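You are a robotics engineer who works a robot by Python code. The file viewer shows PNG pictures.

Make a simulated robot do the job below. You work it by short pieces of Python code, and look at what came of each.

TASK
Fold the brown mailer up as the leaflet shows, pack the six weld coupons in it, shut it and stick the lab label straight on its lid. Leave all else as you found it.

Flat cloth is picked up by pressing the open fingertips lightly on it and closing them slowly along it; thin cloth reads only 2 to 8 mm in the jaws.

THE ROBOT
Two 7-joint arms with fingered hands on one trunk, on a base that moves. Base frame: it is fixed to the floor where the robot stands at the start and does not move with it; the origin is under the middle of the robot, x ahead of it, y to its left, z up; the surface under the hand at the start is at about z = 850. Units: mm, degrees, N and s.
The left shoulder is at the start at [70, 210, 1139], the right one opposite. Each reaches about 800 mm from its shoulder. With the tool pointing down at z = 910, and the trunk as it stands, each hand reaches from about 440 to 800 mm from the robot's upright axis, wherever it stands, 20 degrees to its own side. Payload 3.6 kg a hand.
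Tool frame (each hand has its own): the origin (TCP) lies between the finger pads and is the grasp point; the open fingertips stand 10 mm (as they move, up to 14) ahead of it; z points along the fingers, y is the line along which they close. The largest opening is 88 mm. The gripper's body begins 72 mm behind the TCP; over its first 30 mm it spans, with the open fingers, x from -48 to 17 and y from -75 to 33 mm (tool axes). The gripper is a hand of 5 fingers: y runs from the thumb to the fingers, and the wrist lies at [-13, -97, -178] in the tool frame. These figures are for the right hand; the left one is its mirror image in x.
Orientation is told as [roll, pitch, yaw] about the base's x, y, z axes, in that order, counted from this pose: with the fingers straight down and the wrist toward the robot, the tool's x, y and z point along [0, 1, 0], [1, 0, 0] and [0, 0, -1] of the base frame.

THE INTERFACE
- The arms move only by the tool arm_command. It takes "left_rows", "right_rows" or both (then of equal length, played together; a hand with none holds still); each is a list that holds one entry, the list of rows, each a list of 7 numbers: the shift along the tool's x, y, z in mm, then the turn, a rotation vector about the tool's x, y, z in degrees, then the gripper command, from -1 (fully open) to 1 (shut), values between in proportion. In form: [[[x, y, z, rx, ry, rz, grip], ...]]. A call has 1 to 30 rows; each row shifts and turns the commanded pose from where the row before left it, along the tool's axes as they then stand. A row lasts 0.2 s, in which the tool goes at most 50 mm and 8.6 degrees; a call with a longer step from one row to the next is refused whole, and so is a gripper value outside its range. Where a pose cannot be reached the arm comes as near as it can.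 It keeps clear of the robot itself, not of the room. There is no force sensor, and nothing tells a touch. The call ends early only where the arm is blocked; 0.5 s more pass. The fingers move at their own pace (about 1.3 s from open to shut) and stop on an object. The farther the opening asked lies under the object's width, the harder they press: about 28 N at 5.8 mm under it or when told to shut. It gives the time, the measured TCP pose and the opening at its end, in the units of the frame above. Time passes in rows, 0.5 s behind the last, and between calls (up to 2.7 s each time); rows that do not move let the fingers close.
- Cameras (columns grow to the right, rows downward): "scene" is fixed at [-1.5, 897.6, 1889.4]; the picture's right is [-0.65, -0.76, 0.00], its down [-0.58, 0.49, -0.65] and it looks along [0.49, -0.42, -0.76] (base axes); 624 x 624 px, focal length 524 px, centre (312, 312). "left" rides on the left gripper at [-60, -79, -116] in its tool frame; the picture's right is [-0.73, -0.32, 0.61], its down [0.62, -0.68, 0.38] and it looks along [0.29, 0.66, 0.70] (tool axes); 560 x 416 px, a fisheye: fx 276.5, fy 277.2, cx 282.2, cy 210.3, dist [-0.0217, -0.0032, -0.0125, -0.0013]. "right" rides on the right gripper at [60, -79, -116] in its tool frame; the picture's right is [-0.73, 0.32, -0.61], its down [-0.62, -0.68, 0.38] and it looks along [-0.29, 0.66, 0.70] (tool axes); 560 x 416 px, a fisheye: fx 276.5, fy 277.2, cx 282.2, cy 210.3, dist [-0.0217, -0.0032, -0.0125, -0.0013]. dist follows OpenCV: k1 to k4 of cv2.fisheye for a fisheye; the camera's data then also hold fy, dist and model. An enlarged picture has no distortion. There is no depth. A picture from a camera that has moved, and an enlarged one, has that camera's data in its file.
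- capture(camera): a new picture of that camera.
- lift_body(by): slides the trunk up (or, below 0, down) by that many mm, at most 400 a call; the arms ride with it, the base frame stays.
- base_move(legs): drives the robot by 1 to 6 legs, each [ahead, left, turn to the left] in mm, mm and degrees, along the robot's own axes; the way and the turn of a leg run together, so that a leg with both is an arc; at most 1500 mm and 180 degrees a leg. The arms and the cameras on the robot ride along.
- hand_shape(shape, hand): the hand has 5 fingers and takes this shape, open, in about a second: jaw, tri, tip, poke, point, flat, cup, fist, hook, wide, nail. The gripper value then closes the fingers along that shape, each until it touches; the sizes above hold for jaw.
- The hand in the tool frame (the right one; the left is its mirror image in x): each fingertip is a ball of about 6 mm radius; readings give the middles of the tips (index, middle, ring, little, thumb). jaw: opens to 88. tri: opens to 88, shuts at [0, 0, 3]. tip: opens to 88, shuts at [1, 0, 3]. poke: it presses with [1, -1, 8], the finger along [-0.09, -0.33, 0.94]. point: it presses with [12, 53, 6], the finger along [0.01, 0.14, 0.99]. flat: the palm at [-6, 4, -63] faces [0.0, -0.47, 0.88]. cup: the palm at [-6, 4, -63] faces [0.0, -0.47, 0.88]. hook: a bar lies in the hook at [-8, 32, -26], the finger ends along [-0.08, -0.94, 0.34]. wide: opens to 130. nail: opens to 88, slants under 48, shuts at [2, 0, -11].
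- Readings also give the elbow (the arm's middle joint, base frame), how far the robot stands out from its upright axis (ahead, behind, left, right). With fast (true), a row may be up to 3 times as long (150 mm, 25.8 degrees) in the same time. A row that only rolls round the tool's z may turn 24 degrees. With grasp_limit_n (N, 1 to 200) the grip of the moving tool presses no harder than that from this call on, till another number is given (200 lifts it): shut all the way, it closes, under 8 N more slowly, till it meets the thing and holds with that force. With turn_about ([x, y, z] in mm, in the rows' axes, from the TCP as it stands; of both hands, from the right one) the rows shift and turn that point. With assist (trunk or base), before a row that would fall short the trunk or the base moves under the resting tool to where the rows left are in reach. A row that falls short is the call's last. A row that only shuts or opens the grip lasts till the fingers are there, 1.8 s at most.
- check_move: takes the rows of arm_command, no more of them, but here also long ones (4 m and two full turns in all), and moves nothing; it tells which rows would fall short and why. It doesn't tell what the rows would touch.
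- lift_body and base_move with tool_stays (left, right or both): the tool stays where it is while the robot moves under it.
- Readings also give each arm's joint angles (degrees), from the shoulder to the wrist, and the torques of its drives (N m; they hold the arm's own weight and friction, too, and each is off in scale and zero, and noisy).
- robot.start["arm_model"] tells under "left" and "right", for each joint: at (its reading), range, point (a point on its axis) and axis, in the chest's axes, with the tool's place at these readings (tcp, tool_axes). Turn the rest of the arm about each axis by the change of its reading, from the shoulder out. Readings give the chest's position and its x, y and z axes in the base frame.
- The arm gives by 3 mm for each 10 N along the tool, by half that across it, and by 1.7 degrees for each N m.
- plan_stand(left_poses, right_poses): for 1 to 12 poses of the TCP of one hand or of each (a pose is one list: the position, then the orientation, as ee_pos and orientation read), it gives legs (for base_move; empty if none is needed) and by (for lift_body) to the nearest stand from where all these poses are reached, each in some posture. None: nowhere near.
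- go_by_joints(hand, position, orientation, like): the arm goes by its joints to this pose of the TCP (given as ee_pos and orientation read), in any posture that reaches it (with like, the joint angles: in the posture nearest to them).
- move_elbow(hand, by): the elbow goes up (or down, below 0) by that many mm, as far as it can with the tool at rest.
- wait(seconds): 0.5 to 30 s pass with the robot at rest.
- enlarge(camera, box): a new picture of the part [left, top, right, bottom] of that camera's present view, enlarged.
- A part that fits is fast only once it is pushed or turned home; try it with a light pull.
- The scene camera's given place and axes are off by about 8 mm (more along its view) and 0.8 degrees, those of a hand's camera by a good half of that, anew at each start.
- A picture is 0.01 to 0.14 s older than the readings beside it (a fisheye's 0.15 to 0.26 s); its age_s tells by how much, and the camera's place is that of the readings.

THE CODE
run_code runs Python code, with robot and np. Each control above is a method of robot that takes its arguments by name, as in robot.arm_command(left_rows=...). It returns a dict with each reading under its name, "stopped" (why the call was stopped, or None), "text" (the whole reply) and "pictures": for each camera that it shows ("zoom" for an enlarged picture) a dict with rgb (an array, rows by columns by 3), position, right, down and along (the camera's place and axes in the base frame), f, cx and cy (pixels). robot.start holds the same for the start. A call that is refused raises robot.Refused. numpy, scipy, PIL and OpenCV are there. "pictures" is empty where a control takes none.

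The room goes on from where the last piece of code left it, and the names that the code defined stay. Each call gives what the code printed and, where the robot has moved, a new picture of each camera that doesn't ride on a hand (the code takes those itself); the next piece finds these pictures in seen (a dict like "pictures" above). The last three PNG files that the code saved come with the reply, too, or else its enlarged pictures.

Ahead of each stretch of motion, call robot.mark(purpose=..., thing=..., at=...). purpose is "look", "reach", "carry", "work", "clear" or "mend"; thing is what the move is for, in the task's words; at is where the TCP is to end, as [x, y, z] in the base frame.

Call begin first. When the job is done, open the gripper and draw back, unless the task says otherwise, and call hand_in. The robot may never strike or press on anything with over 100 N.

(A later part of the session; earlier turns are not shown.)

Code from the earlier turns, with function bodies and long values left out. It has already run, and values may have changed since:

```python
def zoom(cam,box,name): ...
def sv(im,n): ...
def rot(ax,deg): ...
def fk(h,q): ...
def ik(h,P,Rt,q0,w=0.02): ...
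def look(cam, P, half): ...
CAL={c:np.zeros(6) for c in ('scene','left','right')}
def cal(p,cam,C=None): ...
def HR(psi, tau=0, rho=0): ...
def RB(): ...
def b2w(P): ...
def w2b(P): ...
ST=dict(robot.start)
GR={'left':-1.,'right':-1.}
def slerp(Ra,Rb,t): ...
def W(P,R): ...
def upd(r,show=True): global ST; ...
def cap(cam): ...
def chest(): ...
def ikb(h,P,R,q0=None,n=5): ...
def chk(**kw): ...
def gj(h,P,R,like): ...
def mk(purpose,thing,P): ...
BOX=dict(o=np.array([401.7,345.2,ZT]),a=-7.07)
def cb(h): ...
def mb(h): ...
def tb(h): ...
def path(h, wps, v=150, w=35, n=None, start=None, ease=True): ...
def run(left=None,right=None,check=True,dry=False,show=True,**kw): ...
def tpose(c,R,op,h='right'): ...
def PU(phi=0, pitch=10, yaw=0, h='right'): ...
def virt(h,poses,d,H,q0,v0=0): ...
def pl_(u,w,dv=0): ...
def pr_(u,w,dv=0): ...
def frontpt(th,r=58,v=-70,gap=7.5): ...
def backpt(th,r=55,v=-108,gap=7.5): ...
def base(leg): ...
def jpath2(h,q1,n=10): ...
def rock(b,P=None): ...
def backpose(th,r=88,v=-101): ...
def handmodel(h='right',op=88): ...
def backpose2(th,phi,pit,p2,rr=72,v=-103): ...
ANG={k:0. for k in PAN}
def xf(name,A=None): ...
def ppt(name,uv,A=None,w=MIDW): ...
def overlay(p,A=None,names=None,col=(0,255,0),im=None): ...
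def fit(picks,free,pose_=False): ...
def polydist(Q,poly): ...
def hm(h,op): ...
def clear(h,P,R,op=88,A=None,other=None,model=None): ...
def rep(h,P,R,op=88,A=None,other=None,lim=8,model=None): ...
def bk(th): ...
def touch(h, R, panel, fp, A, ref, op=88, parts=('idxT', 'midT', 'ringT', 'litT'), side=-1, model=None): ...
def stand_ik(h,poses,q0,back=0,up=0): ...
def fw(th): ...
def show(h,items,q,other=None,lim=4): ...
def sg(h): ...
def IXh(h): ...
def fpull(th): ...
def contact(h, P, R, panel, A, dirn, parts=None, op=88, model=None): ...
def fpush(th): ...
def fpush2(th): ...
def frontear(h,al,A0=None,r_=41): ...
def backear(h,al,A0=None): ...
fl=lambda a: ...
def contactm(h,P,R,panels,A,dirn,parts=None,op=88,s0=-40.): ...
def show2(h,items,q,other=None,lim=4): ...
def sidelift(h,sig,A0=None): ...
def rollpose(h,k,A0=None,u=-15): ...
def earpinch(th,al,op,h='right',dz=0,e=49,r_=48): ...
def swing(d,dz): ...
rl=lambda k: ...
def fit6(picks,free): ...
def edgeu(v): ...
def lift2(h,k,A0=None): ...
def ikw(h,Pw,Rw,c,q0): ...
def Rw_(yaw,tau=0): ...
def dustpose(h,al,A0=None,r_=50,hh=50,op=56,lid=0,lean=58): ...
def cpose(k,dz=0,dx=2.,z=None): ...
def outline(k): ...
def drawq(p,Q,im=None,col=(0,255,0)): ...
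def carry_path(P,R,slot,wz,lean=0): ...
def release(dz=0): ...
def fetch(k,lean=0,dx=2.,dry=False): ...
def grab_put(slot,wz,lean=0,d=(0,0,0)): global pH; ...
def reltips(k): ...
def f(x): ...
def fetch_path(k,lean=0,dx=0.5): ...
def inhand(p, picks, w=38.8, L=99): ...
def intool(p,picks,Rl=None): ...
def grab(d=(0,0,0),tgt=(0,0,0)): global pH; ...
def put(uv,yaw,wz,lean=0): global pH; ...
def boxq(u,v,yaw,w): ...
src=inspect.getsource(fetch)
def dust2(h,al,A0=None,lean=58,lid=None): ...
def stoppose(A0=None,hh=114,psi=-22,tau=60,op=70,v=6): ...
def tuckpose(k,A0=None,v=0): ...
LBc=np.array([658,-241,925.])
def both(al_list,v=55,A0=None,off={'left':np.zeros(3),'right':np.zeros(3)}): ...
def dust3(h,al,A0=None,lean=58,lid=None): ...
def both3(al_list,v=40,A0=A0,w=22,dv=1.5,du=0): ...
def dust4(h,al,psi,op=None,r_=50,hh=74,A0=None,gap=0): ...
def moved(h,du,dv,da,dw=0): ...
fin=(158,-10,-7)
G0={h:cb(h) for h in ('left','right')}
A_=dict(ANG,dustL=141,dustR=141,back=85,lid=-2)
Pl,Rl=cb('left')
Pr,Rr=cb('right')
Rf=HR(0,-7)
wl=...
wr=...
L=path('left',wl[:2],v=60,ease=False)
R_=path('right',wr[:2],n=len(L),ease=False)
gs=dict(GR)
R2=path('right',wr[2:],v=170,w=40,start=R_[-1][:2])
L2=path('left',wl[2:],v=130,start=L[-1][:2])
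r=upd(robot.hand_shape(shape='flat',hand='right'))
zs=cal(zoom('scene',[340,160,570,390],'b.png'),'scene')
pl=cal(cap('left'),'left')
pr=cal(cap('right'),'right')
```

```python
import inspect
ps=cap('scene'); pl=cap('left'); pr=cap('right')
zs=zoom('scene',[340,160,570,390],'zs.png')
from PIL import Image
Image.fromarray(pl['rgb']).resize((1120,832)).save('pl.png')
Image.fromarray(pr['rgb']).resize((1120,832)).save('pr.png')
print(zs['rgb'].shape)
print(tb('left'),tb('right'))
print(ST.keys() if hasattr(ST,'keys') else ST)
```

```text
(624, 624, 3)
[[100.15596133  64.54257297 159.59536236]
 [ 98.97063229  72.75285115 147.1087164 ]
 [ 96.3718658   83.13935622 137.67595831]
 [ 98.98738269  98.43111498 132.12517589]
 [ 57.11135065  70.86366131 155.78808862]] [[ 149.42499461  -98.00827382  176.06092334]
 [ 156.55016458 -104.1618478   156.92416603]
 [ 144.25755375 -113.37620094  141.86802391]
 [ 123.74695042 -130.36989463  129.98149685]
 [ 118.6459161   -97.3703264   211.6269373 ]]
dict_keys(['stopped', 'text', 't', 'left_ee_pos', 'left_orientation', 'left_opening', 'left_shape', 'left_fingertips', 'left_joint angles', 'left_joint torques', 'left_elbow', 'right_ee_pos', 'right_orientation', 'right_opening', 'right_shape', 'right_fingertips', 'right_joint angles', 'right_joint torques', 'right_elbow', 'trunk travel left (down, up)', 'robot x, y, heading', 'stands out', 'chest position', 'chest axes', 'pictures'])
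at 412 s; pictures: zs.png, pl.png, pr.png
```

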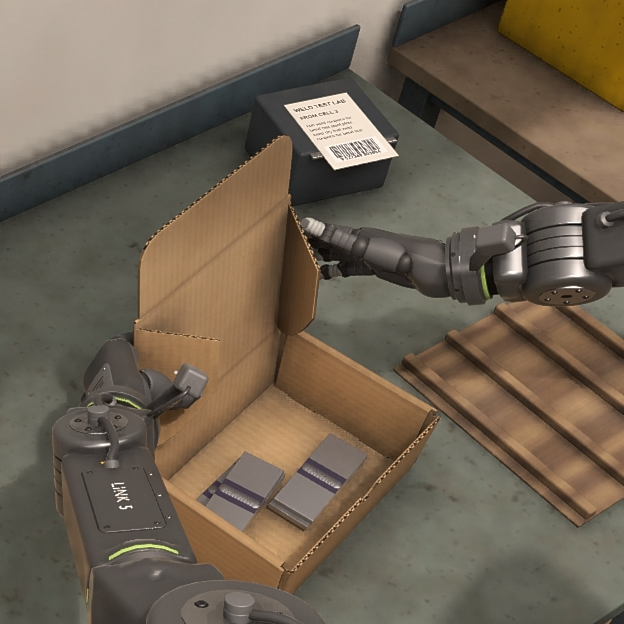

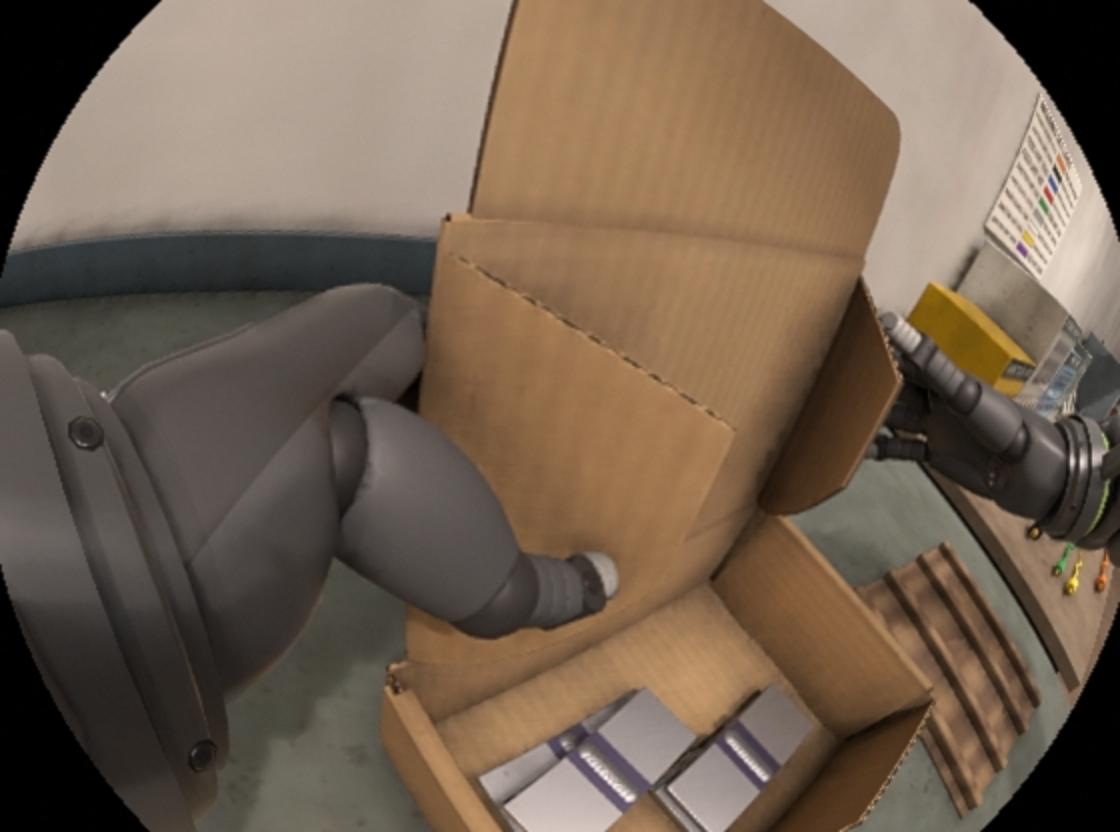

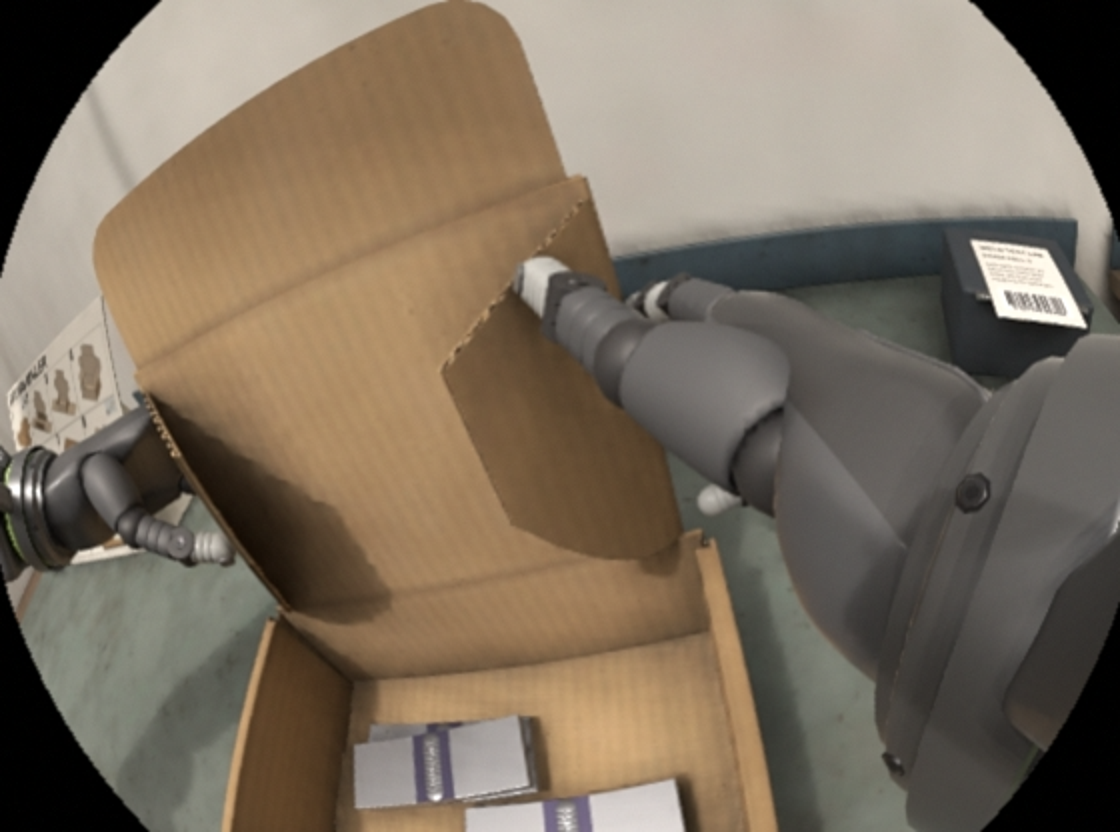

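```python
picks=[(zs,'front',(-155,-115.5),(439,417)),(zs,'front',(-155,115.5),(290,573)),(zs,'outR',(78,-196.5),(295,328)),
(zs,'dustL',(298,106.5),(135,328)),(zs,'dustL',(274,176),(220,341)),(zs,'dustR',(298,-106.5),(288,203)),(zs,'dustR',(274,-176),(319,268)),
(pl,'dustL',(274,176),(735/2,430/2)),(pl,'dustL',(298,106.5),(452/2,250/2)),(pl,'dustR',(274,-176),(902/2,372/2)),(pl,'front',(-155,-115.5),(934/2,700/2)),
(pr,'dustR',(274,-176),(443/2,372/2)),(pr,'dustR',(298,-106.5),(587/2,190/2)),(pr,'outR',(78,-196.5),(714/2,541/2)),(pr,'outL',(78,196.5),(268/2,621/2))]
BOX['a']=13; BOX['o'][0]+=30
r=fit(picks,['back','lid','dustL','dustR'],True)
print(r); print(BOX); print({k:round(float(ANG[k]),1) for k in ['front','back','lid','tuck','dustL','dustR']})
print(tb('left').round(0)); print(tb('right').round(0)); print(mb('left')); print(mb('right'))
im=overlay(zs); im.save('o1.png') if hasattr(im,'save') else Image.fromarray(im).save('o1.png')
im=overlay(pr); im.save('o2.png') if hasattr(im,'save') else Image.fromarray(im).save('o2.png')
```

```text
{'back': 88.3, 'lid': -9.4, 'dustL': 136.9, 'dustR': 128.2} dpose [-21.29 -18.02  -7.92] res [ -3.6  -3.6  -4.4  -4.5 -10.1  -8.3  -7.5  -4.3  -6.   -5.3  -7.4  -5.3
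 -12.6  -3.    8.5   6.4   5.4   6.5  11.7  11.4  10.1   5.7   1.2   8.
   3.9   6.    3.8  10.1  -0.5   7.3]
None
{'o': array([401.1347955 , 138.57048577, 850.        ]), 'a': np.float64(5.080131926212405)}
{'front': 84.0, 'back': 88.3, 'lid': -9.4, 'tuck': 0.0, 'dustL': 136.9, 'dustR': 128.2}
[[104.  61. 160.]
 [105.  69. 147.]
 [105.  80. 138.]
 [110.  94. 132.]
 [ 64.  76. 156.]]
[[ 119. -108.  176.]
 [ 124. -116.  157.]
 [ 110. -122.  142.]
 [  87. -135.  130.]
 [  89. -101.  212.]]
(array([ 82.11140831,  72.5436028 , 157.        ]), array([[ 0.13566585,  0.9673498 , -0.21407744],
       [ 0.5061273 , -0.25342097, -0.82438642],
       [-0.85172175,  0.00349065, -0.52398271]]))
(array([ 50.33314987, -72.61266572, 158.4       ]), array([[ 0.18846373,  0.93307831,  0.30634341],
       [ 0.48891988, -0.35967327,  0.79472793],
       [ 0.85172693,  0.        , -0.52398591]]))
at 412 s; pictures: o1.png, o2.png
```

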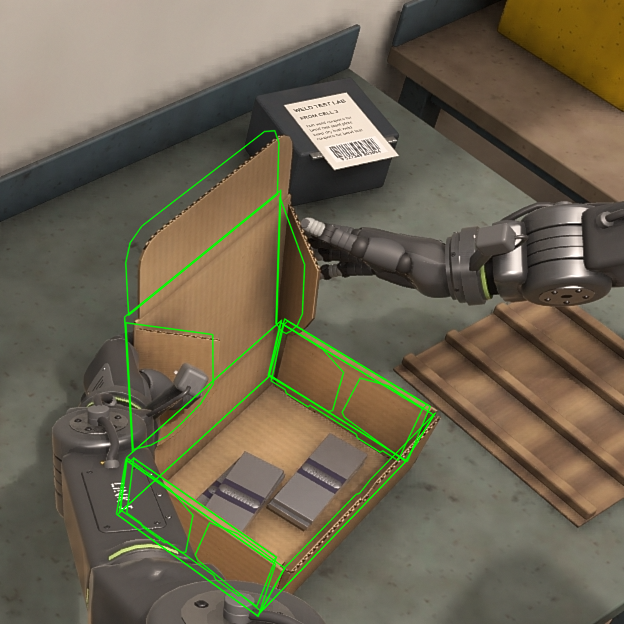

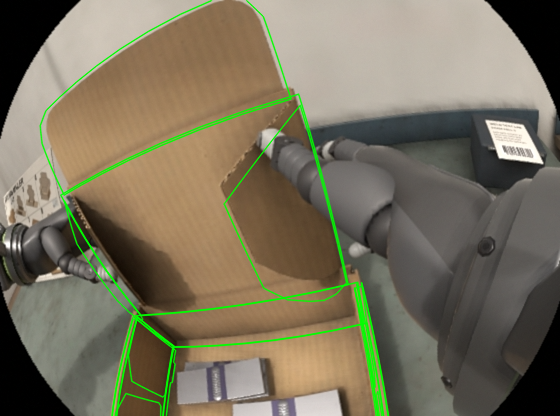

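```python
import copy
B_=copy.deepcopy(BOX); A_=dict(ANG)
def reset():
    BOX.clear(); BOX.update(copy.deepcopy(B_)); ANG.update(A_)
fit([p for p in picks if p[0] is zs],['lid','dustL','dustR'],True); print(BOX); reset()
fit([p for p in picks if p[0] is not zs],['lid','dustL','dustR'],True); print(BOX); reset()
print(fit6(picks,['lid','dustL','dustR'])); print(BOX); reset()
try: print(src if isinstance(src,str) else type(src))
except Exception as e: print(e)
print(ST['robot x, y, heading'], ST['chest position'])
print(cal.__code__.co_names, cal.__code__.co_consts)
```

```text
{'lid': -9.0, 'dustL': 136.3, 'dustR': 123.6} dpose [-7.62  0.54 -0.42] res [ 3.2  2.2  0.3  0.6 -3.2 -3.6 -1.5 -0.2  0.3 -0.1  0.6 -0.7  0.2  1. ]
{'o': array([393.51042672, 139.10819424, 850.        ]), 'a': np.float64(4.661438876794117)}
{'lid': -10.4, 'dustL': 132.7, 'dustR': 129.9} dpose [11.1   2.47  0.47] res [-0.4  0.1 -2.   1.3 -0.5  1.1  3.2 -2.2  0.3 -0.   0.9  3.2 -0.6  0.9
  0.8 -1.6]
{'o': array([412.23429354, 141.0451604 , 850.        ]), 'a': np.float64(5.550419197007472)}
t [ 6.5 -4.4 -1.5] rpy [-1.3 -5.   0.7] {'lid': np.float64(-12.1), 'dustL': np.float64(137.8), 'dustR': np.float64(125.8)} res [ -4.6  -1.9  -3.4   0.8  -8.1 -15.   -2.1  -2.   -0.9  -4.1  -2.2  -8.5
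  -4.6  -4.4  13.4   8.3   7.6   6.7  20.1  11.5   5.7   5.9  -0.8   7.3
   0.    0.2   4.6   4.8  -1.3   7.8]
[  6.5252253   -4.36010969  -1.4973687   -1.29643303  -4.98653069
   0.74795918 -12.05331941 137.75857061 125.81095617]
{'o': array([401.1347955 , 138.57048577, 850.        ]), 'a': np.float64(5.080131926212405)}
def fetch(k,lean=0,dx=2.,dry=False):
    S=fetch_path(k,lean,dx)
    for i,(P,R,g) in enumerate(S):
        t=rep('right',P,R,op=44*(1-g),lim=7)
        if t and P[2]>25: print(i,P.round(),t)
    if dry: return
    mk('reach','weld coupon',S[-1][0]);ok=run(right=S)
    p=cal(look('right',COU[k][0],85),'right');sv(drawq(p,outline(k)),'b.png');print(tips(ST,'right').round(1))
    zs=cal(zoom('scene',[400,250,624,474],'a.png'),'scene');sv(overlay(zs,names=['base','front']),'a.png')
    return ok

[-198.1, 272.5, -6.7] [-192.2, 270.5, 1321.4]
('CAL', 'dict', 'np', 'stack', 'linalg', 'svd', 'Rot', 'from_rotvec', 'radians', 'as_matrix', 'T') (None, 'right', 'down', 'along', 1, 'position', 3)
at 412 s; pictures: none, as the robot has not moved
```

```python
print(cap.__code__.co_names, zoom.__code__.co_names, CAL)
zs=cal(zs,'scene'); pl=cal(pl,'left'); pr=cal(pr,'right')
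picks=[(zs,'front',(-155,-115.5),(439,417)),(zs,'front',(-155,115.5),(290,573)),(zs,'outR',(78,-196.5),(295,328)),
(zs,'dustL',(298,106.5),(135,328)),(zs,'dustL',(274,176),(220,341)),(zs,'dustR',(298,-106.5),(288,203)),(zs,'dustR',(274,-176),(319,268)),
(pl,'dustL',(274,176),(735/2,430/2)),(pl,'dustL',(298,106.5),(452/2,250/2)),(pl,'dustR',(274,-176),(902/2,372/2)),(pl,'front',(-155,-115.5),(934/2,700/2)),
(pr,'dustR',(274,-176),(443/2,372/2)),(pr,'dustR',(298,-106.5),(587/2,190/2)),(pr,'outR',(78,-196.5),(714/2,541/2)),(pr,'outL',(78,196.5),(268/2,621/2))]
fit(picks,['back','lid','dustL','dustR'],True); print(BOX)
print(tb('left').round(0)); print(tb('right').round(0)); print(mb('left')[0]); print(mb('right')[0])
sv(overlay(zs),'o1.png'); sv(overlay(pr),'o2.png'); sv(overlay(pl),'o3.png')
```

```text
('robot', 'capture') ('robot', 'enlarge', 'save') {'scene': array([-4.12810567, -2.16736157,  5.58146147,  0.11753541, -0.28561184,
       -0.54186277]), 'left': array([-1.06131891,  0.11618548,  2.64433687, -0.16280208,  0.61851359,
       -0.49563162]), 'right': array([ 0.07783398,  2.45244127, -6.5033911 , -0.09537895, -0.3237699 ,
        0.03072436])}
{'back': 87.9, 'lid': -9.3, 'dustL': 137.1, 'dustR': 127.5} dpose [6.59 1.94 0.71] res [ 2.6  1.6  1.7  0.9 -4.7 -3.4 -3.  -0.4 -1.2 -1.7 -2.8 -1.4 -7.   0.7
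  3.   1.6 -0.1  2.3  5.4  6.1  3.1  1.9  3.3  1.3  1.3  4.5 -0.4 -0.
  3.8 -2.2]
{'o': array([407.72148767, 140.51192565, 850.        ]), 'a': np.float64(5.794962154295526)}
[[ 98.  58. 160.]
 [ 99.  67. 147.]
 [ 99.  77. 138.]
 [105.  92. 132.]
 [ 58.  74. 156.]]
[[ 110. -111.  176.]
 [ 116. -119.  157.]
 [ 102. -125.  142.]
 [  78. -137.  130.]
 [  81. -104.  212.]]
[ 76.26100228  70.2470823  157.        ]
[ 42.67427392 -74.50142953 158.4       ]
at 412 s; pictures: o1.png, o2.png, o3.png
```

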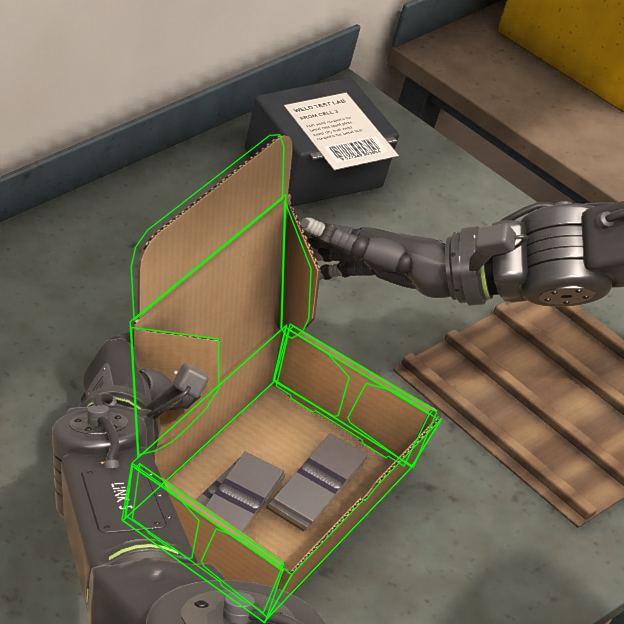

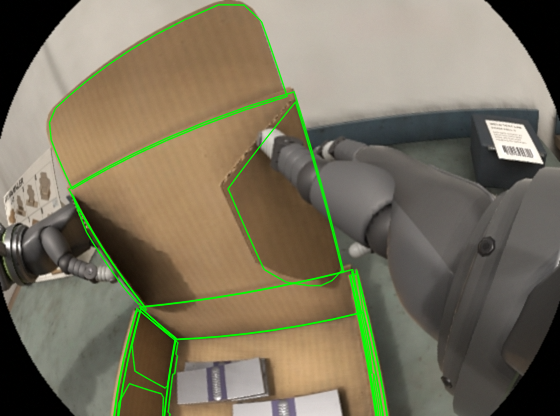

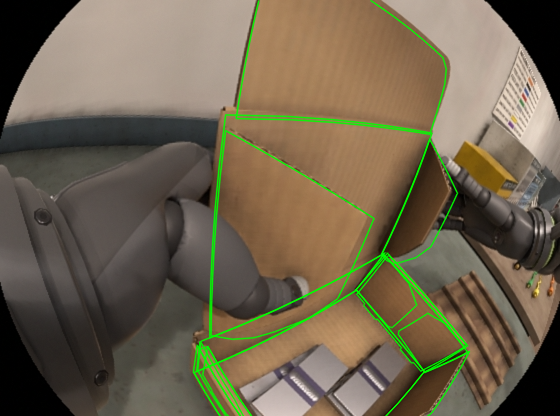

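```python
np.set_printoptions(precision=1,suppress=True,linewidth=160)
print(ST['trunk travel left (down, up)'], ST['right_joint angles'], ST['right_elbow'], ST['left_joint angles'])
print([ (j['range']) for j in robot.start['arm_model']['right']['joints']] if isinstance(robot.start['arm_model']['right'],dict) and 'joints' in robot.start['arm_model']['right'] else robot.start['arm_model']['right'])
print(HR(0,28).round(2)); print(HR(20,0).round(2)); print(HR(0,0,20).round(2))
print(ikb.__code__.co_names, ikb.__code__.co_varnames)
for P,R in [((10,0,320),HR(0,-7)),((-60,0,310),HR(0,-7)),((-30,0,200),HR(0,35)),((-130,0,80),HR(0,40)),((-60,0,40),HR(0,28))]:
    for q0 in ([80,34,-120,66,64,13,99],[60,30,-105,100,15,-68,100]):
        print(P, ikb('right',np.array(P,float),R,q0=np.array(q0,float)))
```

```text
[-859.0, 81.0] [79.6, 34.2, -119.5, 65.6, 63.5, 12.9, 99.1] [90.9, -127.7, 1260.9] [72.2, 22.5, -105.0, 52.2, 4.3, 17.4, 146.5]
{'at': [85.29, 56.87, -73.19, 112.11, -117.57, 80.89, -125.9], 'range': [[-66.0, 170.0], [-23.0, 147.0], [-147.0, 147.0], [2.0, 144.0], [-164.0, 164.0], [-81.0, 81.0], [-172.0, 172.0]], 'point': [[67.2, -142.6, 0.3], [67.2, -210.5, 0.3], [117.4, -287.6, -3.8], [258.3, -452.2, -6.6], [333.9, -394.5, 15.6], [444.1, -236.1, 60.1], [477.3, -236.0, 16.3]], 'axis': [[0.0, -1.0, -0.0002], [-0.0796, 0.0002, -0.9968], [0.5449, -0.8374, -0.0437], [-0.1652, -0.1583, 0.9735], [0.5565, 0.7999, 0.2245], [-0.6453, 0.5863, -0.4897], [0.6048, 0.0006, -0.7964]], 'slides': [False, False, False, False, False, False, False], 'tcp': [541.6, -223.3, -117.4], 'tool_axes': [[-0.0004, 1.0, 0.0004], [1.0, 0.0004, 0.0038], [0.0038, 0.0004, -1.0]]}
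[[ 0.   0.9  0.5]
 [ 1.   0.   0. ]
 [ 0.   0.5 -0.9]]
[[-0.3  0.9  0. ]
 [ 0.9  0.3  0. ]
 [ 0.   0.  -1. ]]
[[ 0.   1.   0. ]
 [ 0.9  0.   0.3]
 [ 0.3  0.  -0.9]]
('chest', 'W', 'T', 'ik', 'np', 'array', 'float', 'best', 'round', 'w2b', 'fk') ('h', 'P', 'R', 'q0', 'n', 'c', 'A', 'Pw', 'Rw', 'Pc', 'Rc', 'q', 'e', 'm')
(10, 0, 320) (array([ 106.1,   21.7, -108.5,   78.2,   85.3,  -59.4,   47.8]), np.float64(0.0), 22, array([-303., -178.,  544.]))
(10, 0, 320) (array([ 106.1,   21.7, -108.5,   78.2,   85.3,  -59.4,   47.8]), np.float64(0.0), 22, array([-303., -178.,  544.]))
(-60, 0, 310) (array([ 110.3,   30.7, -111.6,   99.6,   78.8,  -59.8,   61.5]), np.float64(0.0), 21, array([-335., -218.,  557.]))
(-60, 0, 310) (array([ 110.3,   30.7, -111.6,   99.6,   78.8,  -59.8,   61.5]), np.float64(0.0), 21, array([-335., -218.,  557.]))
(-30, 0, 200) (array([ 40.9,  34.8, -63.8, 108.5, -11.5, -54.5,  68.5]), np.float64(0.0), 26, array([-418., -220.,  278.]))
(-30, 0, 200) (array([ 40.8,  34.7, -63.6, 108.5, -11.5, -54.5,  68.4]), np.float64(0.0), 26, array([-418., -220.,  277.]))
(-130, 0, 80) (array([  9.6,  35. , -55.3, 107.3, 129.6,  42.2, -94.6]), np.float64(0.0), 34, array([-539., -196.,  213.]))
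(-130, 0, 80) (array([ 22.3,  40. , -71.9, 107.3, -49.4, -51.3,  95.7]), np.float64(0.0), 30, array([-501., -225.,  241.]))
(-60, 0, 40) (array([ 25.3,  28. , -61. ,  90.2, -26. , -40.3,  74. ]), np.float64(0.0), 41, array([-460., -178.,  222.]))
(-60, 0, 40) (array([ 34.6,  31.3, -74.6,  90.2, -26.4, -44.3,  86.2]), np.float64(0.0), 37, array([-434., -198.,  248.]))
at 412 s; pictures: none, as the robot has not moved
```

```python
m=hm('right',88)
print(type(m), len(m))
try:
    for x in m: print(x if not hasattr(x,'shape') else x.shape)
except Exception as e: print(e)
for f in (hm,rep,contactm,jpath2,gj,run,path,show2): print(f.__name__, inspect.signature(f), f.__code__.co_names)
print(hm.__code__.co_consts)
```

```text
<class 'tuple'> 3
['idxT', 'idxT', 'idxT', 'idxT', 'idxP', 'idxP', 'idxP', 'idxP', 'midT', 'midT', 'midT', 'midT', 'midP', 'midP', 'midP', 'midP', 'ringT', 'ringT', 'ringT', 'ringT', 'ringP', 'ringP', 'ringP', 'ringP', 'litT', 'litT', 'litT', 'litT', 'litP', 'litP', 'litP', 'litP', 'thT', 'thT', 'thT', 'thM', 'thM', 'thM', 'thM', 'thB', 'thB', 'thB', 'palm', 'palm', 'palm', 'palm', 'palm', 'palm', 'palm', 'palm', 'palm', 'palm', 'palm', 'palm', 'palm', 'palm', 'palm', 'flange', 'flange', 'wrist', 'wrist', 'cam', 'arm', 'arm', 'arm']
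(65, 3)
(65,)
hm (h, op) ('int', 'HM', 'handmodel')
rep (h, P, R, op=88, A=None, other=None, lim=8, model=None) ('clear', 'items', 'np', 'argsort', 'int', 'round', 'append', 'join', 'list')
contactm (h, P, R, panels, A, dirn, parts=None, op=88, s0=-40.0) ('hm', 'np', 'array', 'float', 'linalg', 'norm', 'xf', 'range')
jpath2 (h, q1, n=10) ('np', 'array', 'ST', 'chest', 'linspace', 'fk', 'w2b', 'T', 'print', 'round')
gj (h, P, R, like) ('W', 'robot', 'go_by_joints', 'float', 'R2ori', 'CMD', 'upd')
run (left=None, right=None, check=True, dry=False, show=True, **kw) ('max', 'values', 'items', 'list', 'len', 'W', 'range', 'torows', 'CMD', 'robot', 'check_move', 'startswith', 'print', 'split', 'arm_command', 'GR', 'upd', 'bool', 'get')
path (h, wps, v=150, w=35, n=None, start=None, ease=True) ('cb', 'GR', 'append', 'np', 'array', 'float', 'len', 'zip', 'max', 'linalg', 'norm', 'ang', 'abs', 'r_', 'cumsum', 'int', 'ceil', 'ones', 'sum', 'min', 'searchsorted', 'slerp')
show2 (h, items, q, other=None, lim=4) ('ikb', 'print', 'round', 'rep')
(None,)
at 412 s; pictures: none, as the robot has not moved
```

```python
names,Pm_,rad=hm('right',88)
for n_,p_,r_ in zip(names,Pm_,rad): print(n_,p_,r_, end=' | ')
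print()
print(np.array(ST['right_fingertips']))
print(rep('right',*mb('right'),model=(names,Pm_,rad)))
```

```text
idxT [ 5.  49.   2.5] 6.3 | idxT [ 5.  45.3 -8.3] 6.866666666666666 | idxT [  5.   41.7 -19.2] 7.433333333333334 | idxT [  5.  38. -30.] 8.0 | idxP [  5.  38. -30.] 8.0 | idxP [  5.   33.3 -43.3] 8.333333333333334 | idxP [  5.   28.7 -56.7] 8.666666666666666 | idxP [  5.  24. -70.] 9.0 | midT [-9. 50.  3.] 6.3 | midT [-9.  50.7 -8.7] 6.866666666666666 | midT [ -9.   51.3 -20.3] 7.433333333333334 | midT [ -9.  52. -32.] 8.0 | midP [ -9.  52. -32.] 8.0 | midP [ -9.   42.7 -44.7] 8.333333333333334 | midP [ -9.   33.3 -57.3] 8.666666666666666 | midP [ -9.  24. -70.] 9.0 | ringT [-23.  50.   0.] 6.3 | ringT [-23.   49.3 -11. ] 6.866666666666666 | ringT [-23.   48.7 -22. ] 7.433333333333334 | ringT [-23.  48. -33.] 8.0 | ringP [-23.  48. -33.] 8.0 | ringP [-23.   40.  -45.3] 8.333333333333334 | ringP [-23.   32.  -57.7] 8.666666666666666 | ringP [-23.  24. -70.] 9.0 | litT [-36.  48. -16.] 6.3 | litT [-36.3  45.7 -24.7] 6.866666666666666 | litT [-36.7  43.3 -33.3] 7.433333333333334 | litT [-37.  41. -42.] 8.0 | litP [-37.  41. -42.] 8.0 | litP [-37.   35.3 -51.3] 8.333333333333334 | litP [-37.   29.7 -60.7] 8.666666666666666 | litP [-37.  24. -70.] 9.0 | thT [  0. -50.   1.] 8.0 | thT [  0.  -45.   -6.5] 8.5 | thT [  0. -40. -14.] 9.0 | thM [  0. -40. -14.] 9.0 | thM [  0.  -36.7 -24.3] 10.0 | thM [  0.  -33.3 -34.7] 11.0 | thM [  0. -30. -45.] 12.0 | thB [  0. -30. -45.] 12.0 | thB [  0.  -31.  -63.5] 14.0 | thB [  0. -32. -82.] 16.0 | palm [  3.  18. -76.] 14.0 | palm [  3.   3. -84.] 14.75 | palm [  3. -12. -92.] 15.5 | palm [   3.  -27. -100.] 16.25 | palm [   3.  -42. -108.] 17.0 | palm [-13.  18. -76.] 14.0 | palm [-13.   3. -84.] 14.75 | palm [-13. -12. -92.]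 15.5 | palm [ -13.  -27. -100.] 16.25 | palm [ -13.  -42. -108.] 17.0 | palm [-33.  18. -76.] 14.0 | palm [-33.   3. -84.] 14.75 | palm [-33. -12. -92.] 15.5 | palm [ -33.  -27. -100.] 16.25 | palm [ -33.  -42. -108.] 17.0 | flange [ -13.  -55. -121.] 36.0 | flange [ -13.  -70. -141.] 38.0 | wrist [ -13.  -90. -168.] 52.0 | wrist [ -13.  -97. -178.] 52.0 | cam [  64.  -87. -125.] 22.0 | arm [  20.  -65. -128.] 8.0 | arm [  37.5  -74.  -127.5] 8.0 | arm [  55.  -83. -127.] 8.0 | 
[[ 10.4  76.5 -16.8]
 [ -8.5  84.5 -11. ]
 [-27.1  73.8 -12.5]
 [-47.7  56.2 -23.3]
 [ 38.5  46.  -39. ]]
lid:midT-2,idxT-1,ringT-1 | dustR:idxT-8,ringT-5,midT-4
at 412 s; pictures: none, as the robot has not moved
```

```python
def flatmodel(tp=None):
    tp=np.array(ST['right_fingertips'],float) if tp is None else np.array(tp,float)
    N=[];Pp=[];Rr=[]
    for nm,x,t in zip(['idx','mid','ring','lit'],[5,-9,-23,-37],tp[:4]):
        k=np.array([x,24,-70.])
        for s in np.linspace(0,1,10):
            N.append(nm+('T' if s<.45 else 'P'));Pp.append(t+(k-t)*s);Rr.append(6.3+2.7*s)
    for s in np.linspace(0,1,9):
        N.append('th');Pp.append(tp[4]+(np.array([10,-28,-85.])-tp[4])*s);Rr.append(8+8*s)
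    for n_,p_,r_ in zip(*hm('right',88)):
        if n_ in('palm','flange','wrist','cam','arm'): N.append(n_);Pp.append(p_);Rr.append(r_)
    return N,np.array(Pp),np.array(Rr)
FM=flatmodel()
print(rep('right',*mb('right'),model=FM))
A1=dict(ANG);A1.update(back=85,lid=-3,dustL=97,dustR=97)
Pr,Rr_=cb('right');print(Pr,GR)
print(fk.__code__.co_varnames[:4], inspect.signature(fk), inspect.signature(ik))
def jclear(h,qa,qb,model,A,n=12):
    c,Ax=chest()
    for s in np.linspace(0,1,n+1):
        q=np.array(qa,float)*(1-s)+np.array(qb,float)*s
        o=fk(h,q)
        P=w2b(c+Ax@o[0]) ; R=RB().T@Ax@o[1] if callable(RB) else None
        print(round(s,2),P.round(),rep(h,P,R,A=A,model=model,lim=40))
print(chest()); print(fk('right',np.array(ST['right_joint angles'])))
```

```text
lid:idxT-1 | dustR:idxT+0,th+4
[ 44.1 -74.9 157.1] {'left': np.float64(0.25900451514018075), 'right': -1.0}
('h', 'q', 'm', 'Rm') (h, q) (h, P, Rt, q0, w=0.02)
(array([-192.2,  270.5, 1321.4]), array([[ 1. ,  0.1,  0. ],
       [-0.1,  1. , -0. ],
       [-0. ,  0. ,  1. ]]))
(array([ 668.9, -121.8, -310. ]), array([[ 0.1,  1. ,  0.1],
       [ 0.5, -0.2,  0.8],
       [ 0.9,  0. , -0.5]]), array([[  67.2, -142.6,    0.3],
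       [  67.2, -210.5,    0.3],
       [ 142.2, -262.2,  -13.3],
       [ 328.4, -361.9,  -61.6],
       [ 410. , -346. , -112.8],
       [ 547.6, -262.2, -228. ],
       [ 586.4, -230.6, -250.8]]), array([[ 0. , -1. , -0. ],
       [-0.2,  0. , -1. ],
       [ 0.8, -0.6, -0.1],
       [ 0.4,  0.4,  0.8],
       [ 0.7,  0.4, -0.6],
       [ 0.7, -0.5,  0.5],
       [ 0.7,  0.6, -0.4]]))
at 412 s; pictures: none, as the robot has not moved
```

```python
print(RB, W(np.zeros(3),np.eye(3)))
def fkb(h,q):
    c,Ax=chest(); o=fk(h,np.array(q,float)); Rb=W(np.zeros(3),np.eye(3))[1]
    return w2b(c+Ax@o[0]), Rb.T@Ax@o[1]
def jclear(h,qa,qb,model,A,n=12):
    for s in np.linspace(0,1,n+1):
        P,R=fkb(h,np.array(qa,float)*(1-s)+np.array(qb,float)*s)
        print(round(s,2),P.round(),(P+R@np.array([-8.5,84.5,-11])).round(),rep(h,P,R,A=A,model=model,lim=45))
q0=np.array(ST['right_joint angles'])
Pa=Pr+np.array([-5,-85,35]); 
qa=ikb('right',Pa,Rr_,q0=q0);print(qa)
for tau in (-5,3):
  qb=ikb('right',np.array([20,0,335.]),HR(0,tau),q0=np.array([106,22,-108,78,85,-59,48.]));print(qb)
jclear('right',q0+np.array([0,0,0,0,0,0,0.]) if False else qa[0],qb[0],FM,A1)
print(chk(right=[(Pa,Rr_)]))
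```

```text
<function RB at 0x7f4ddd389260> (array([407.7, 140.5, 850. ]), array([[ 1. , -0.1,  0. ],
       [ 0.1,  1. ,  0. ],
       [ 0. ,  0. ,  1. ]]))
(array([  81.1,   40.7, -116.3,   58.9,   22.4,   20.6,  137.9]), np.float64(0.0), 31, array([-364., -259.,  420.]))
(array([ 106.8,   21.1, -107.7,   76.6,   84.9,  -59.2,   47.1]), np.float64(0.0), 22, array([-303., -175.,  548.]))
(array([ 104.3,   25.7, -104.4,   85.3,   70.9,  -57. ,   56.3]), np.float64(0.0), 24, array([-312., -196.,  535.]))
0.0 [  39. -160.  192.] [ 112. -204.  191.] 
0.08 [  59. -149.  211.] [ 131. -195.  217.] 
0.17 [  75. -138.  229.] [ 145. -185.  241.] 
0.25 [  87. -126.  246.] [ 156. -174.  263.] tuck:th+42
0.33 [  95. -113.  260.] [ 163. -161.  282.] tuck:th+36
0.42 [ 100. -100.  274.] [ 168. -146.  298.] tuck:th+38,idxT+44,idxP+44
0.5 [100. -86. 285.] [ 169. -130.  311.] tuck:th+41,idxT+43,midP+43,idxP+43
0.58 [ 96. -72. 295.] [ 167. -112.  323.] tuck:ringT+38,litT+41,ringP+41,midT+43
0.67 [ 89. -56. 304.] [161. -93. 332.] tuck:litT+33,ringT+37,midT+43,ringP+44
0.75 [ 77. -41. 312.] [152. -72. 339.] tuck:litT+32,ringT+34
0.83 [ 61. -27. 320.] [140. -51. 344.] tuck:ringT+35,litT+38,midT+44
0.92 [ 42. -13. 327.] [124. -29. 348.] tuck:ringT+40,midT+42
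1.0 [ 20.   0. 335.] [104.  -8. 350.] tuck:midT+45
every row is in reach
right fingertips at the last pose, as now bent (base frame): [[533.0, -47.0, 1062.0], [539.0, -54.0, 1043.0], [527.0, -63.0, 1028.0], [505.0, -77.0, 1016.0], [503.0, -43.0, 1094.0]]
at 412 s; pictures: scene
```

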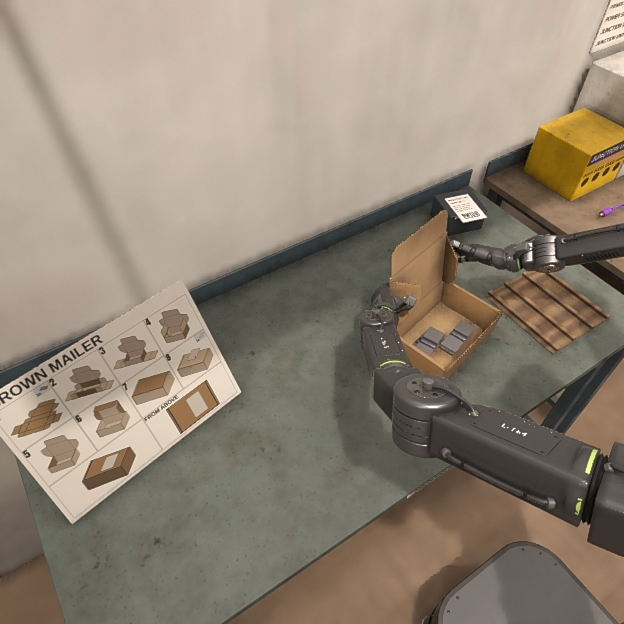

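```python
Pl,Rl=cb('left');ql=np.array(ST['left_joint angles'])
def rz(a): 
    a=np.radians(a);return np.array([[np.cos(a),-np.sin(a),0],[np.sin(a),np.cos(a),0],[0,0,1]])
print(Pl)
for dy in (0,-10,-20):
    R=rz(dy)@Rl
    for tip in [(92,92,62),(92,100,62)]:
        P=np.array(tip,float)-R@np.array([-5,49,2.5])
        print(dy,P.round(),'thumb',(P+R@np.array([0,-50,1])).round(),'mid',(P+R@np.array([9,50,3])).round(),ikb('left',P,R,q0=ql),rep('left',P,R,A=A1,lim=12))
```

```text
[ 76.7  70.5 158. ]
0 [ 46. 109.  59.] thumb [ -3. 121.  59.] mid [95. 99. 50.] (array([  59.6,   21.6, -102. ,   43.3,   17.2,   23.7,  125.3]), np.float64(0.0), 41, array([-208.,  410.,  317.])) back:idxT-3,idxP-2,midT+6,ringT+9 | lid:idxT+0,idxP+5 | feL:thT+0 | beL:idxT-2,idxP-1,thT+3,thM+6 | dustL:idxT+2,idxP+6 | outL:thT-7,idxT+1,idxP+1,thM+2 | spL:idxT+5,idxP+5,thM+7,thT+7 | inL:thT+0,idxT+6,idxP+7,thM+8
0 [ 46. 117.  59.] thumb [ -3. 129.  59.] mid [ 95. 107.  50.] (array([  59.6,   22.8, -101.9,   44.2,   17. ,   24. ,  125.2]), np.float64(0.0), 42, array([-208.,  416.,  317.])) back:idxT-1,idxP+5,midT+6,ringT+9 | lid:idxT+5 | feL:thT+7 | beL:idxT-1,idxP+6,midT+8,thT+9 | dustL:idxT+7 | outL:thT+1,idxT+3,idxP+6,thM+10 | spL:idxT+7,idxP+8 | inL:thT+8,idxT+8
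-10 [ 50. 117.  59.] thumb [  4. 137.  59.] mid [96. 98. 50.] (array([ 56.8,   8.8, -88. ,  12.3, -10.6,  49. , 136.6]), np.float64(2.1), 10, array([-217.,  342.,  304.])) back:idxT+1,idxP+2,midT+7,ringT+12 | lid:idxT+3,idxP+8 | beL:idxT+1,idxP+3 | dustL:idxT+4,idxP+9 | outL:idxT+6,idxP+6,thT+9 | spL:idxT+10,idxP+10 | inL:idxT+10,idxP+12
-10 [ 50. 125.  59.] thumb [  4. 145.  59.] mid [ 96. 106.  50.] (array([ 56.9,   9.8, -90.1,  12.8,  -8.2,  49.6, 136.1]), np.float64(1.5), 11, array([-216.,  348.,  304.])) back:idxT+1,midT+7,idxP+8,ringT+12 | lid:idxT+6 | beL:idxT+2,idxP+9,midT+9,ringT+12 | dustL:idxT+8 | outL:idxT+6,idxP+10 | spL:idxT+11 | inL:idxT+10
-20 [ 54. 124.  59.] thumb [ 13. 152.  59.] mid [97. 97. 50.] (array([ 59.2,   9.1, -97.1,  11.3,  -6.2,  53.8, 135. ]), np.float64(22.2), 9, array([-212.,  343.,  311.])) back:idxT+2,idxP+6,midT+8 | lid:idxT+6,idxP+11 | beL:idxT+5,idxP+7 | dustL:idxT+7,idxP+11 | outL:idxT+11,idxP+11
-20 [ 54. 132.  59.] thumb [ 13. 160.  59.] mid [ 97. 105.  50.] (array([ 58.9,   9.9, -94. ,  11.2,  -9.3,  54.7, 135.1]), np.float64(21.6), 9, array([-212.,  347.,  311.])) back:idxT+2,midT+8,idxP+11 | lid:idxT+7 | beL:idxT+4,midT+10,idxP+12 | dustL:idxT+9 | outL:idxT+10
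at 412 s; pictures: none, as the robot has not moved
```

```python
L1=path('left',[(Pl+np.array([-4,14,0]),Rl,-0.25),(Pl+np.array([-6,40,-6]),Rl,-0.8),(Pl+np.array([-4,62,-22]),Rl,-1)],n=8)
R1=path('right',[(Pr+np.array([-6,-40,10]),Rr_),(Pa,Rr_)],n=8)
for (P,R,g) in L1: print(P.round(),round(g,2),rep('left',P,R,op=44*(1-g),A=A1,lim=5))
mk('clear','brown mailer dust flaps',Pa)
ok=run(left=L1,right=R1)
print(ok)
if ok:
    print(np.array(ST['right_fingertips']),ST['right_joint angles'])
    Ph=np.array([20,0,335.]);Rh=HR(0,3)
    qb=ikb('right',Ph,Rh,q0=np.array([104,25,-104,85,71,-57,56.]))[0]
    FM=flatmodel()
    jclear('right',ST['right_joint angles'],qb,FM,A1,n=6)
```

```text
[ 76.  73. 158.] 0.16 lid:idxT-6,midT-2,ringT+2,idxP+3 | dustL:thM-9,thT+0,thB+2,idxP+3
[ 74.  78. 158.] -0.03 lid:idxT-3,midT+1,idxP+2 | dustL:thM-7,thT-6,idxP+3
[ 73.  84. 158.] -0.23 lid:idxT+0,idxP+2,midT+4 | dustL:thT-8,thM-8,idxP+2
[ 72.  93. 156.] -0.42 lid:idxT+3,idxP+3 | dustL:thT-8,thM+2,idxT+4,idxP+4
[ 71. 102. 154.] -0.62 dustL:thT+3
[ 71. 111. 151.] -0.81 
[ 72. 125. 141.] -0.94 
[ 73. 132. 136.] -1.0 
left box [ 74.7 130.9 136.6] ori [-58.4  -0.3  -9.6] open 87.1 q [  69.   30. -102.   55.    4.   22.  142.] dev [ 2.  -1.5  0.6] 0.8
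right box [  38.6 -160.7  192.6] ori [ 58.3   0.  -16. ] open 80.5 q [  88.   38. -131.   60.   45.   24.  124.] dev [-0.4 -0.8  0.5] 0.3
True
[[ 10.   79.8 -21.3]
 [ -9.3  89.3 -16.8]
 [-27.1  81.8 -20.1]
 [-45.4  63.5 -29.8]
 [ 34.4  47.5 -39.7]] [88.1, 38.2, -130.9, 60.2, 45.4, 23.8, 124.2]
0.0 [  36. -160.  195.] [ 109. -204.  194.] 
0.17 [  66. -136.  219.] [ 137. -182.  228.] 
0.33 [  83. -110.  243.] [ 154. -155.  260.] tuck:th+23,idxT+41,idxP+42
0.5 [ 86. -82. 266.] [ 158. -122.  287.] tuck:th+19,idxT+22,idxP+23,midP+28
0.67 [ 76. -52. 288.] [152. -85. 311.] tuck:litT+23,ringT+24,midT+26,midP+30
0.83 [ 54. -24. 311.] [134. -46. 332.] tuck:ringT+32,litT+34,midT+37,idxT+40
1.0 [ 20.   0. 335.] [104.  -8. 350.]
at 414 s; pictures: scene
```

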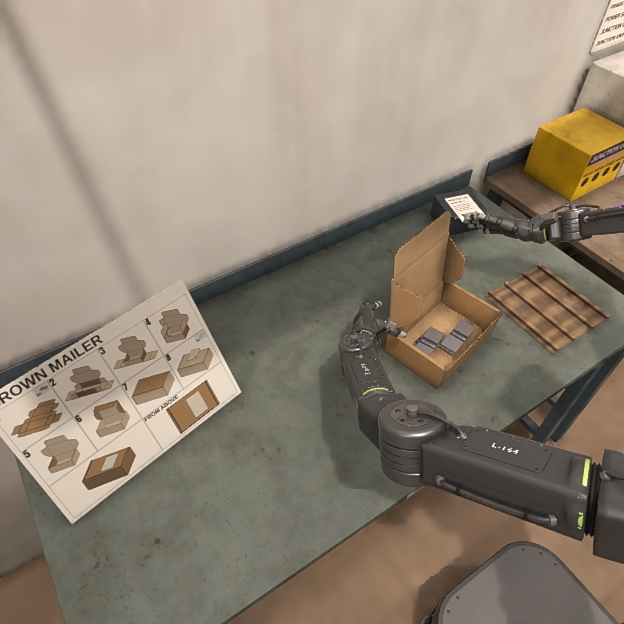

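```python
def allpics(box=[340,160,570,390]):
    global zs,pl,pr
    zs=cal(zoom('scene',box,'zs.png'),'scene'); pl=cal(cap('left'),'left'); pr=cal(cap('right'),'right')
    Image.fromarray(pl['rgb']).resize((1120,832),Image.LANCZOS).save('pl.png')
    Image.fromarray(pr['rgb']).resize((1120,832),Image.LANCZOS).save('pr.png')
allpics()
```

```text
at 414 s; pictures: zs.png, pl.png, pr.png
```

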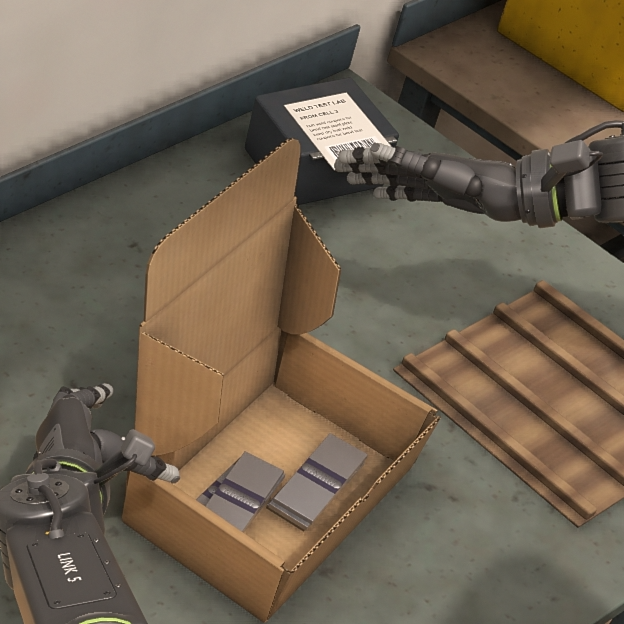

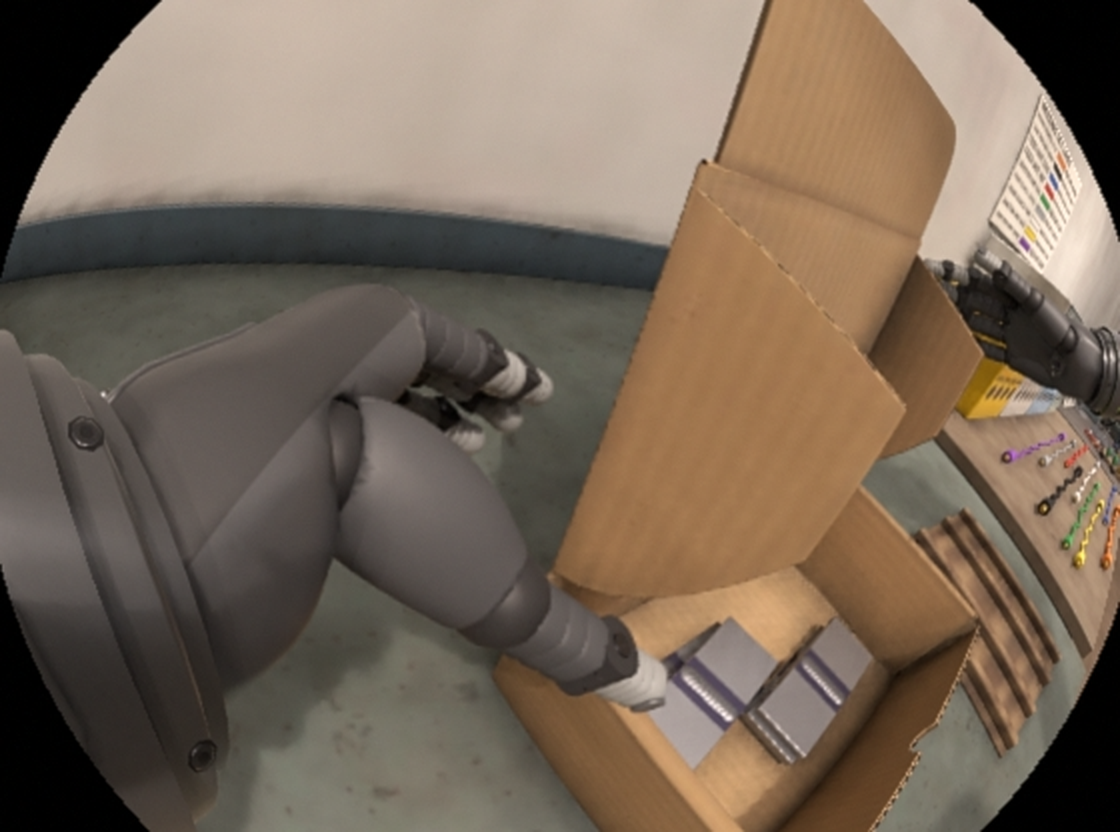

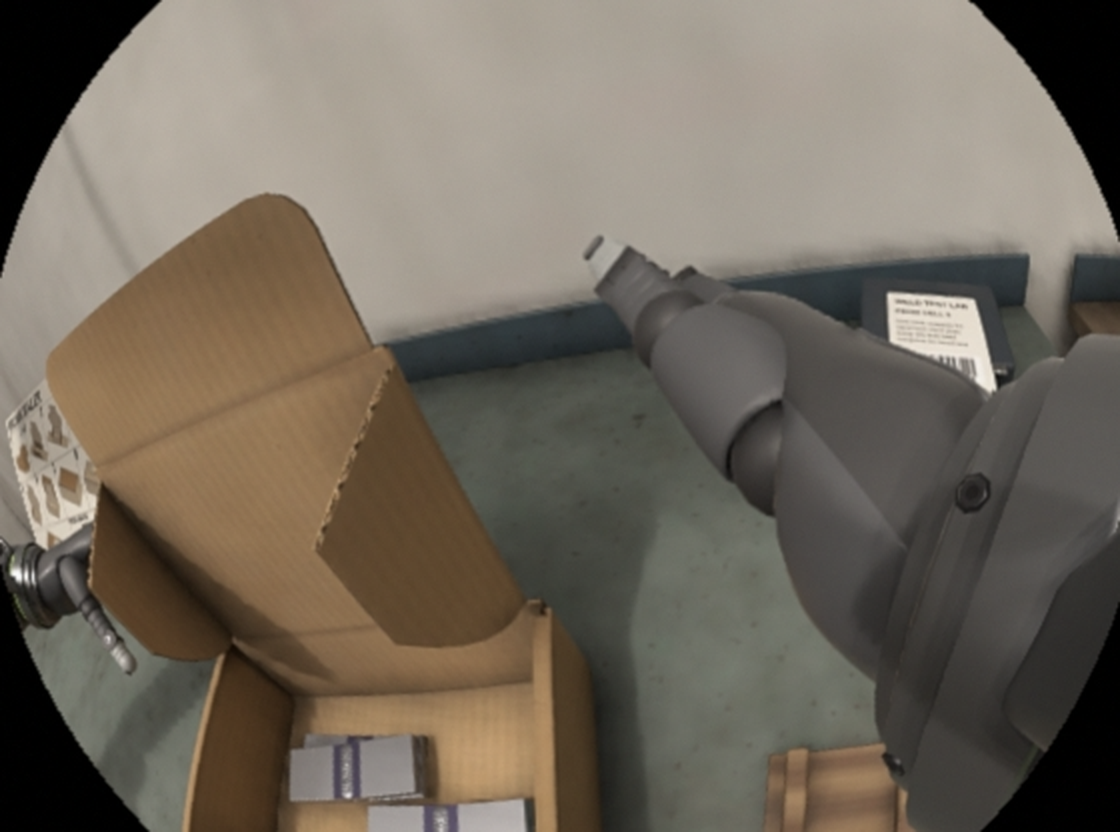

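```python
h2=lambda x,y:((x-0.5)/2,(y-0.5)/2)
picks=[(zs,'front',(-155,-115.5),(439,417)),(zs,'front',(-155,115.5),(290,573)),(zs,'base',(-77,118.5),(265,620)),(zs,'base',(77,118.5),(123,519)),
(zs,'dustL',(298,106.5),(141,331)),(zs,'dustL',(274,176),(223,375)),(zs,'dustR',(298,-106.5),(296,206)),(zs,'dustR',(274,-176),(340,267)),(zs,'tuck',(377,-81),(289,141)),
(pl,'dustL',(274,176),h2(905,407)),(pl,'dustL',(298,106.5),h2(698,187)),(pl,'dustR',(274,-176),h2(982,352)),(pl,'front',(-155,-115.5),h2(979,625)),(pl,'base',(77,118.5),h2(494,678)),(pl,'front',(-145,0),h2(912,747)),
(pr,'dustR',(274,-176),h2(318,547)),(pr,'dustR',(298,-106.5),h2(392,365)),(pr,'outR',(78,-196.5),h2(551,610)),(pr,'outL',(78,196.5),h2(218,655)),(pr,'dustL',(274,176),h2(88,585))]
fit(picks,['front','back','lid','tuck','dustL','dustR'],True); print(BOX)
sv(overlay(zs),'o1.png'); sv(overlay(pr),'o2.png'); sv(overlay(pl),'o3.png')
print(ppt('tuck',(377,0)),ppt('lid',(155,0)),ppt('lid',(303,0)))
```

```text
{'front': 86.3, 'back': 85.3, 'lid': -2.5, 'tuck': 4.2, 'dustL': 107.8, 'dustR': 109.6} dpose [-0.3 -0.4  0.2] res [-0.  -0.9  0.2 -1.1  0.2  2.   0.6  1.8 -1.6  0.  -0.7 -0.6 -3.8 -2.  -0.3  0.8 -0.6  1.2  1.4  0.7 -0.2  2.   2.2  1.4  0.9  0.8  2.5  1.9  1.3 -0.8 -0.9
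  0.8  0.6  0.5 -1.5  1.1  5.5 -6.4  0.8  1.4]
{'o': array([407.5, 140.1, 850. ]), 'a': np.float64(6.037841885122929)}
[[106.    0.  299.9]] [[83.4  0.  79.1]] [[102.   0. 226.]]
at 414 s; pictures: o1.png, o2.png, o3.png
```

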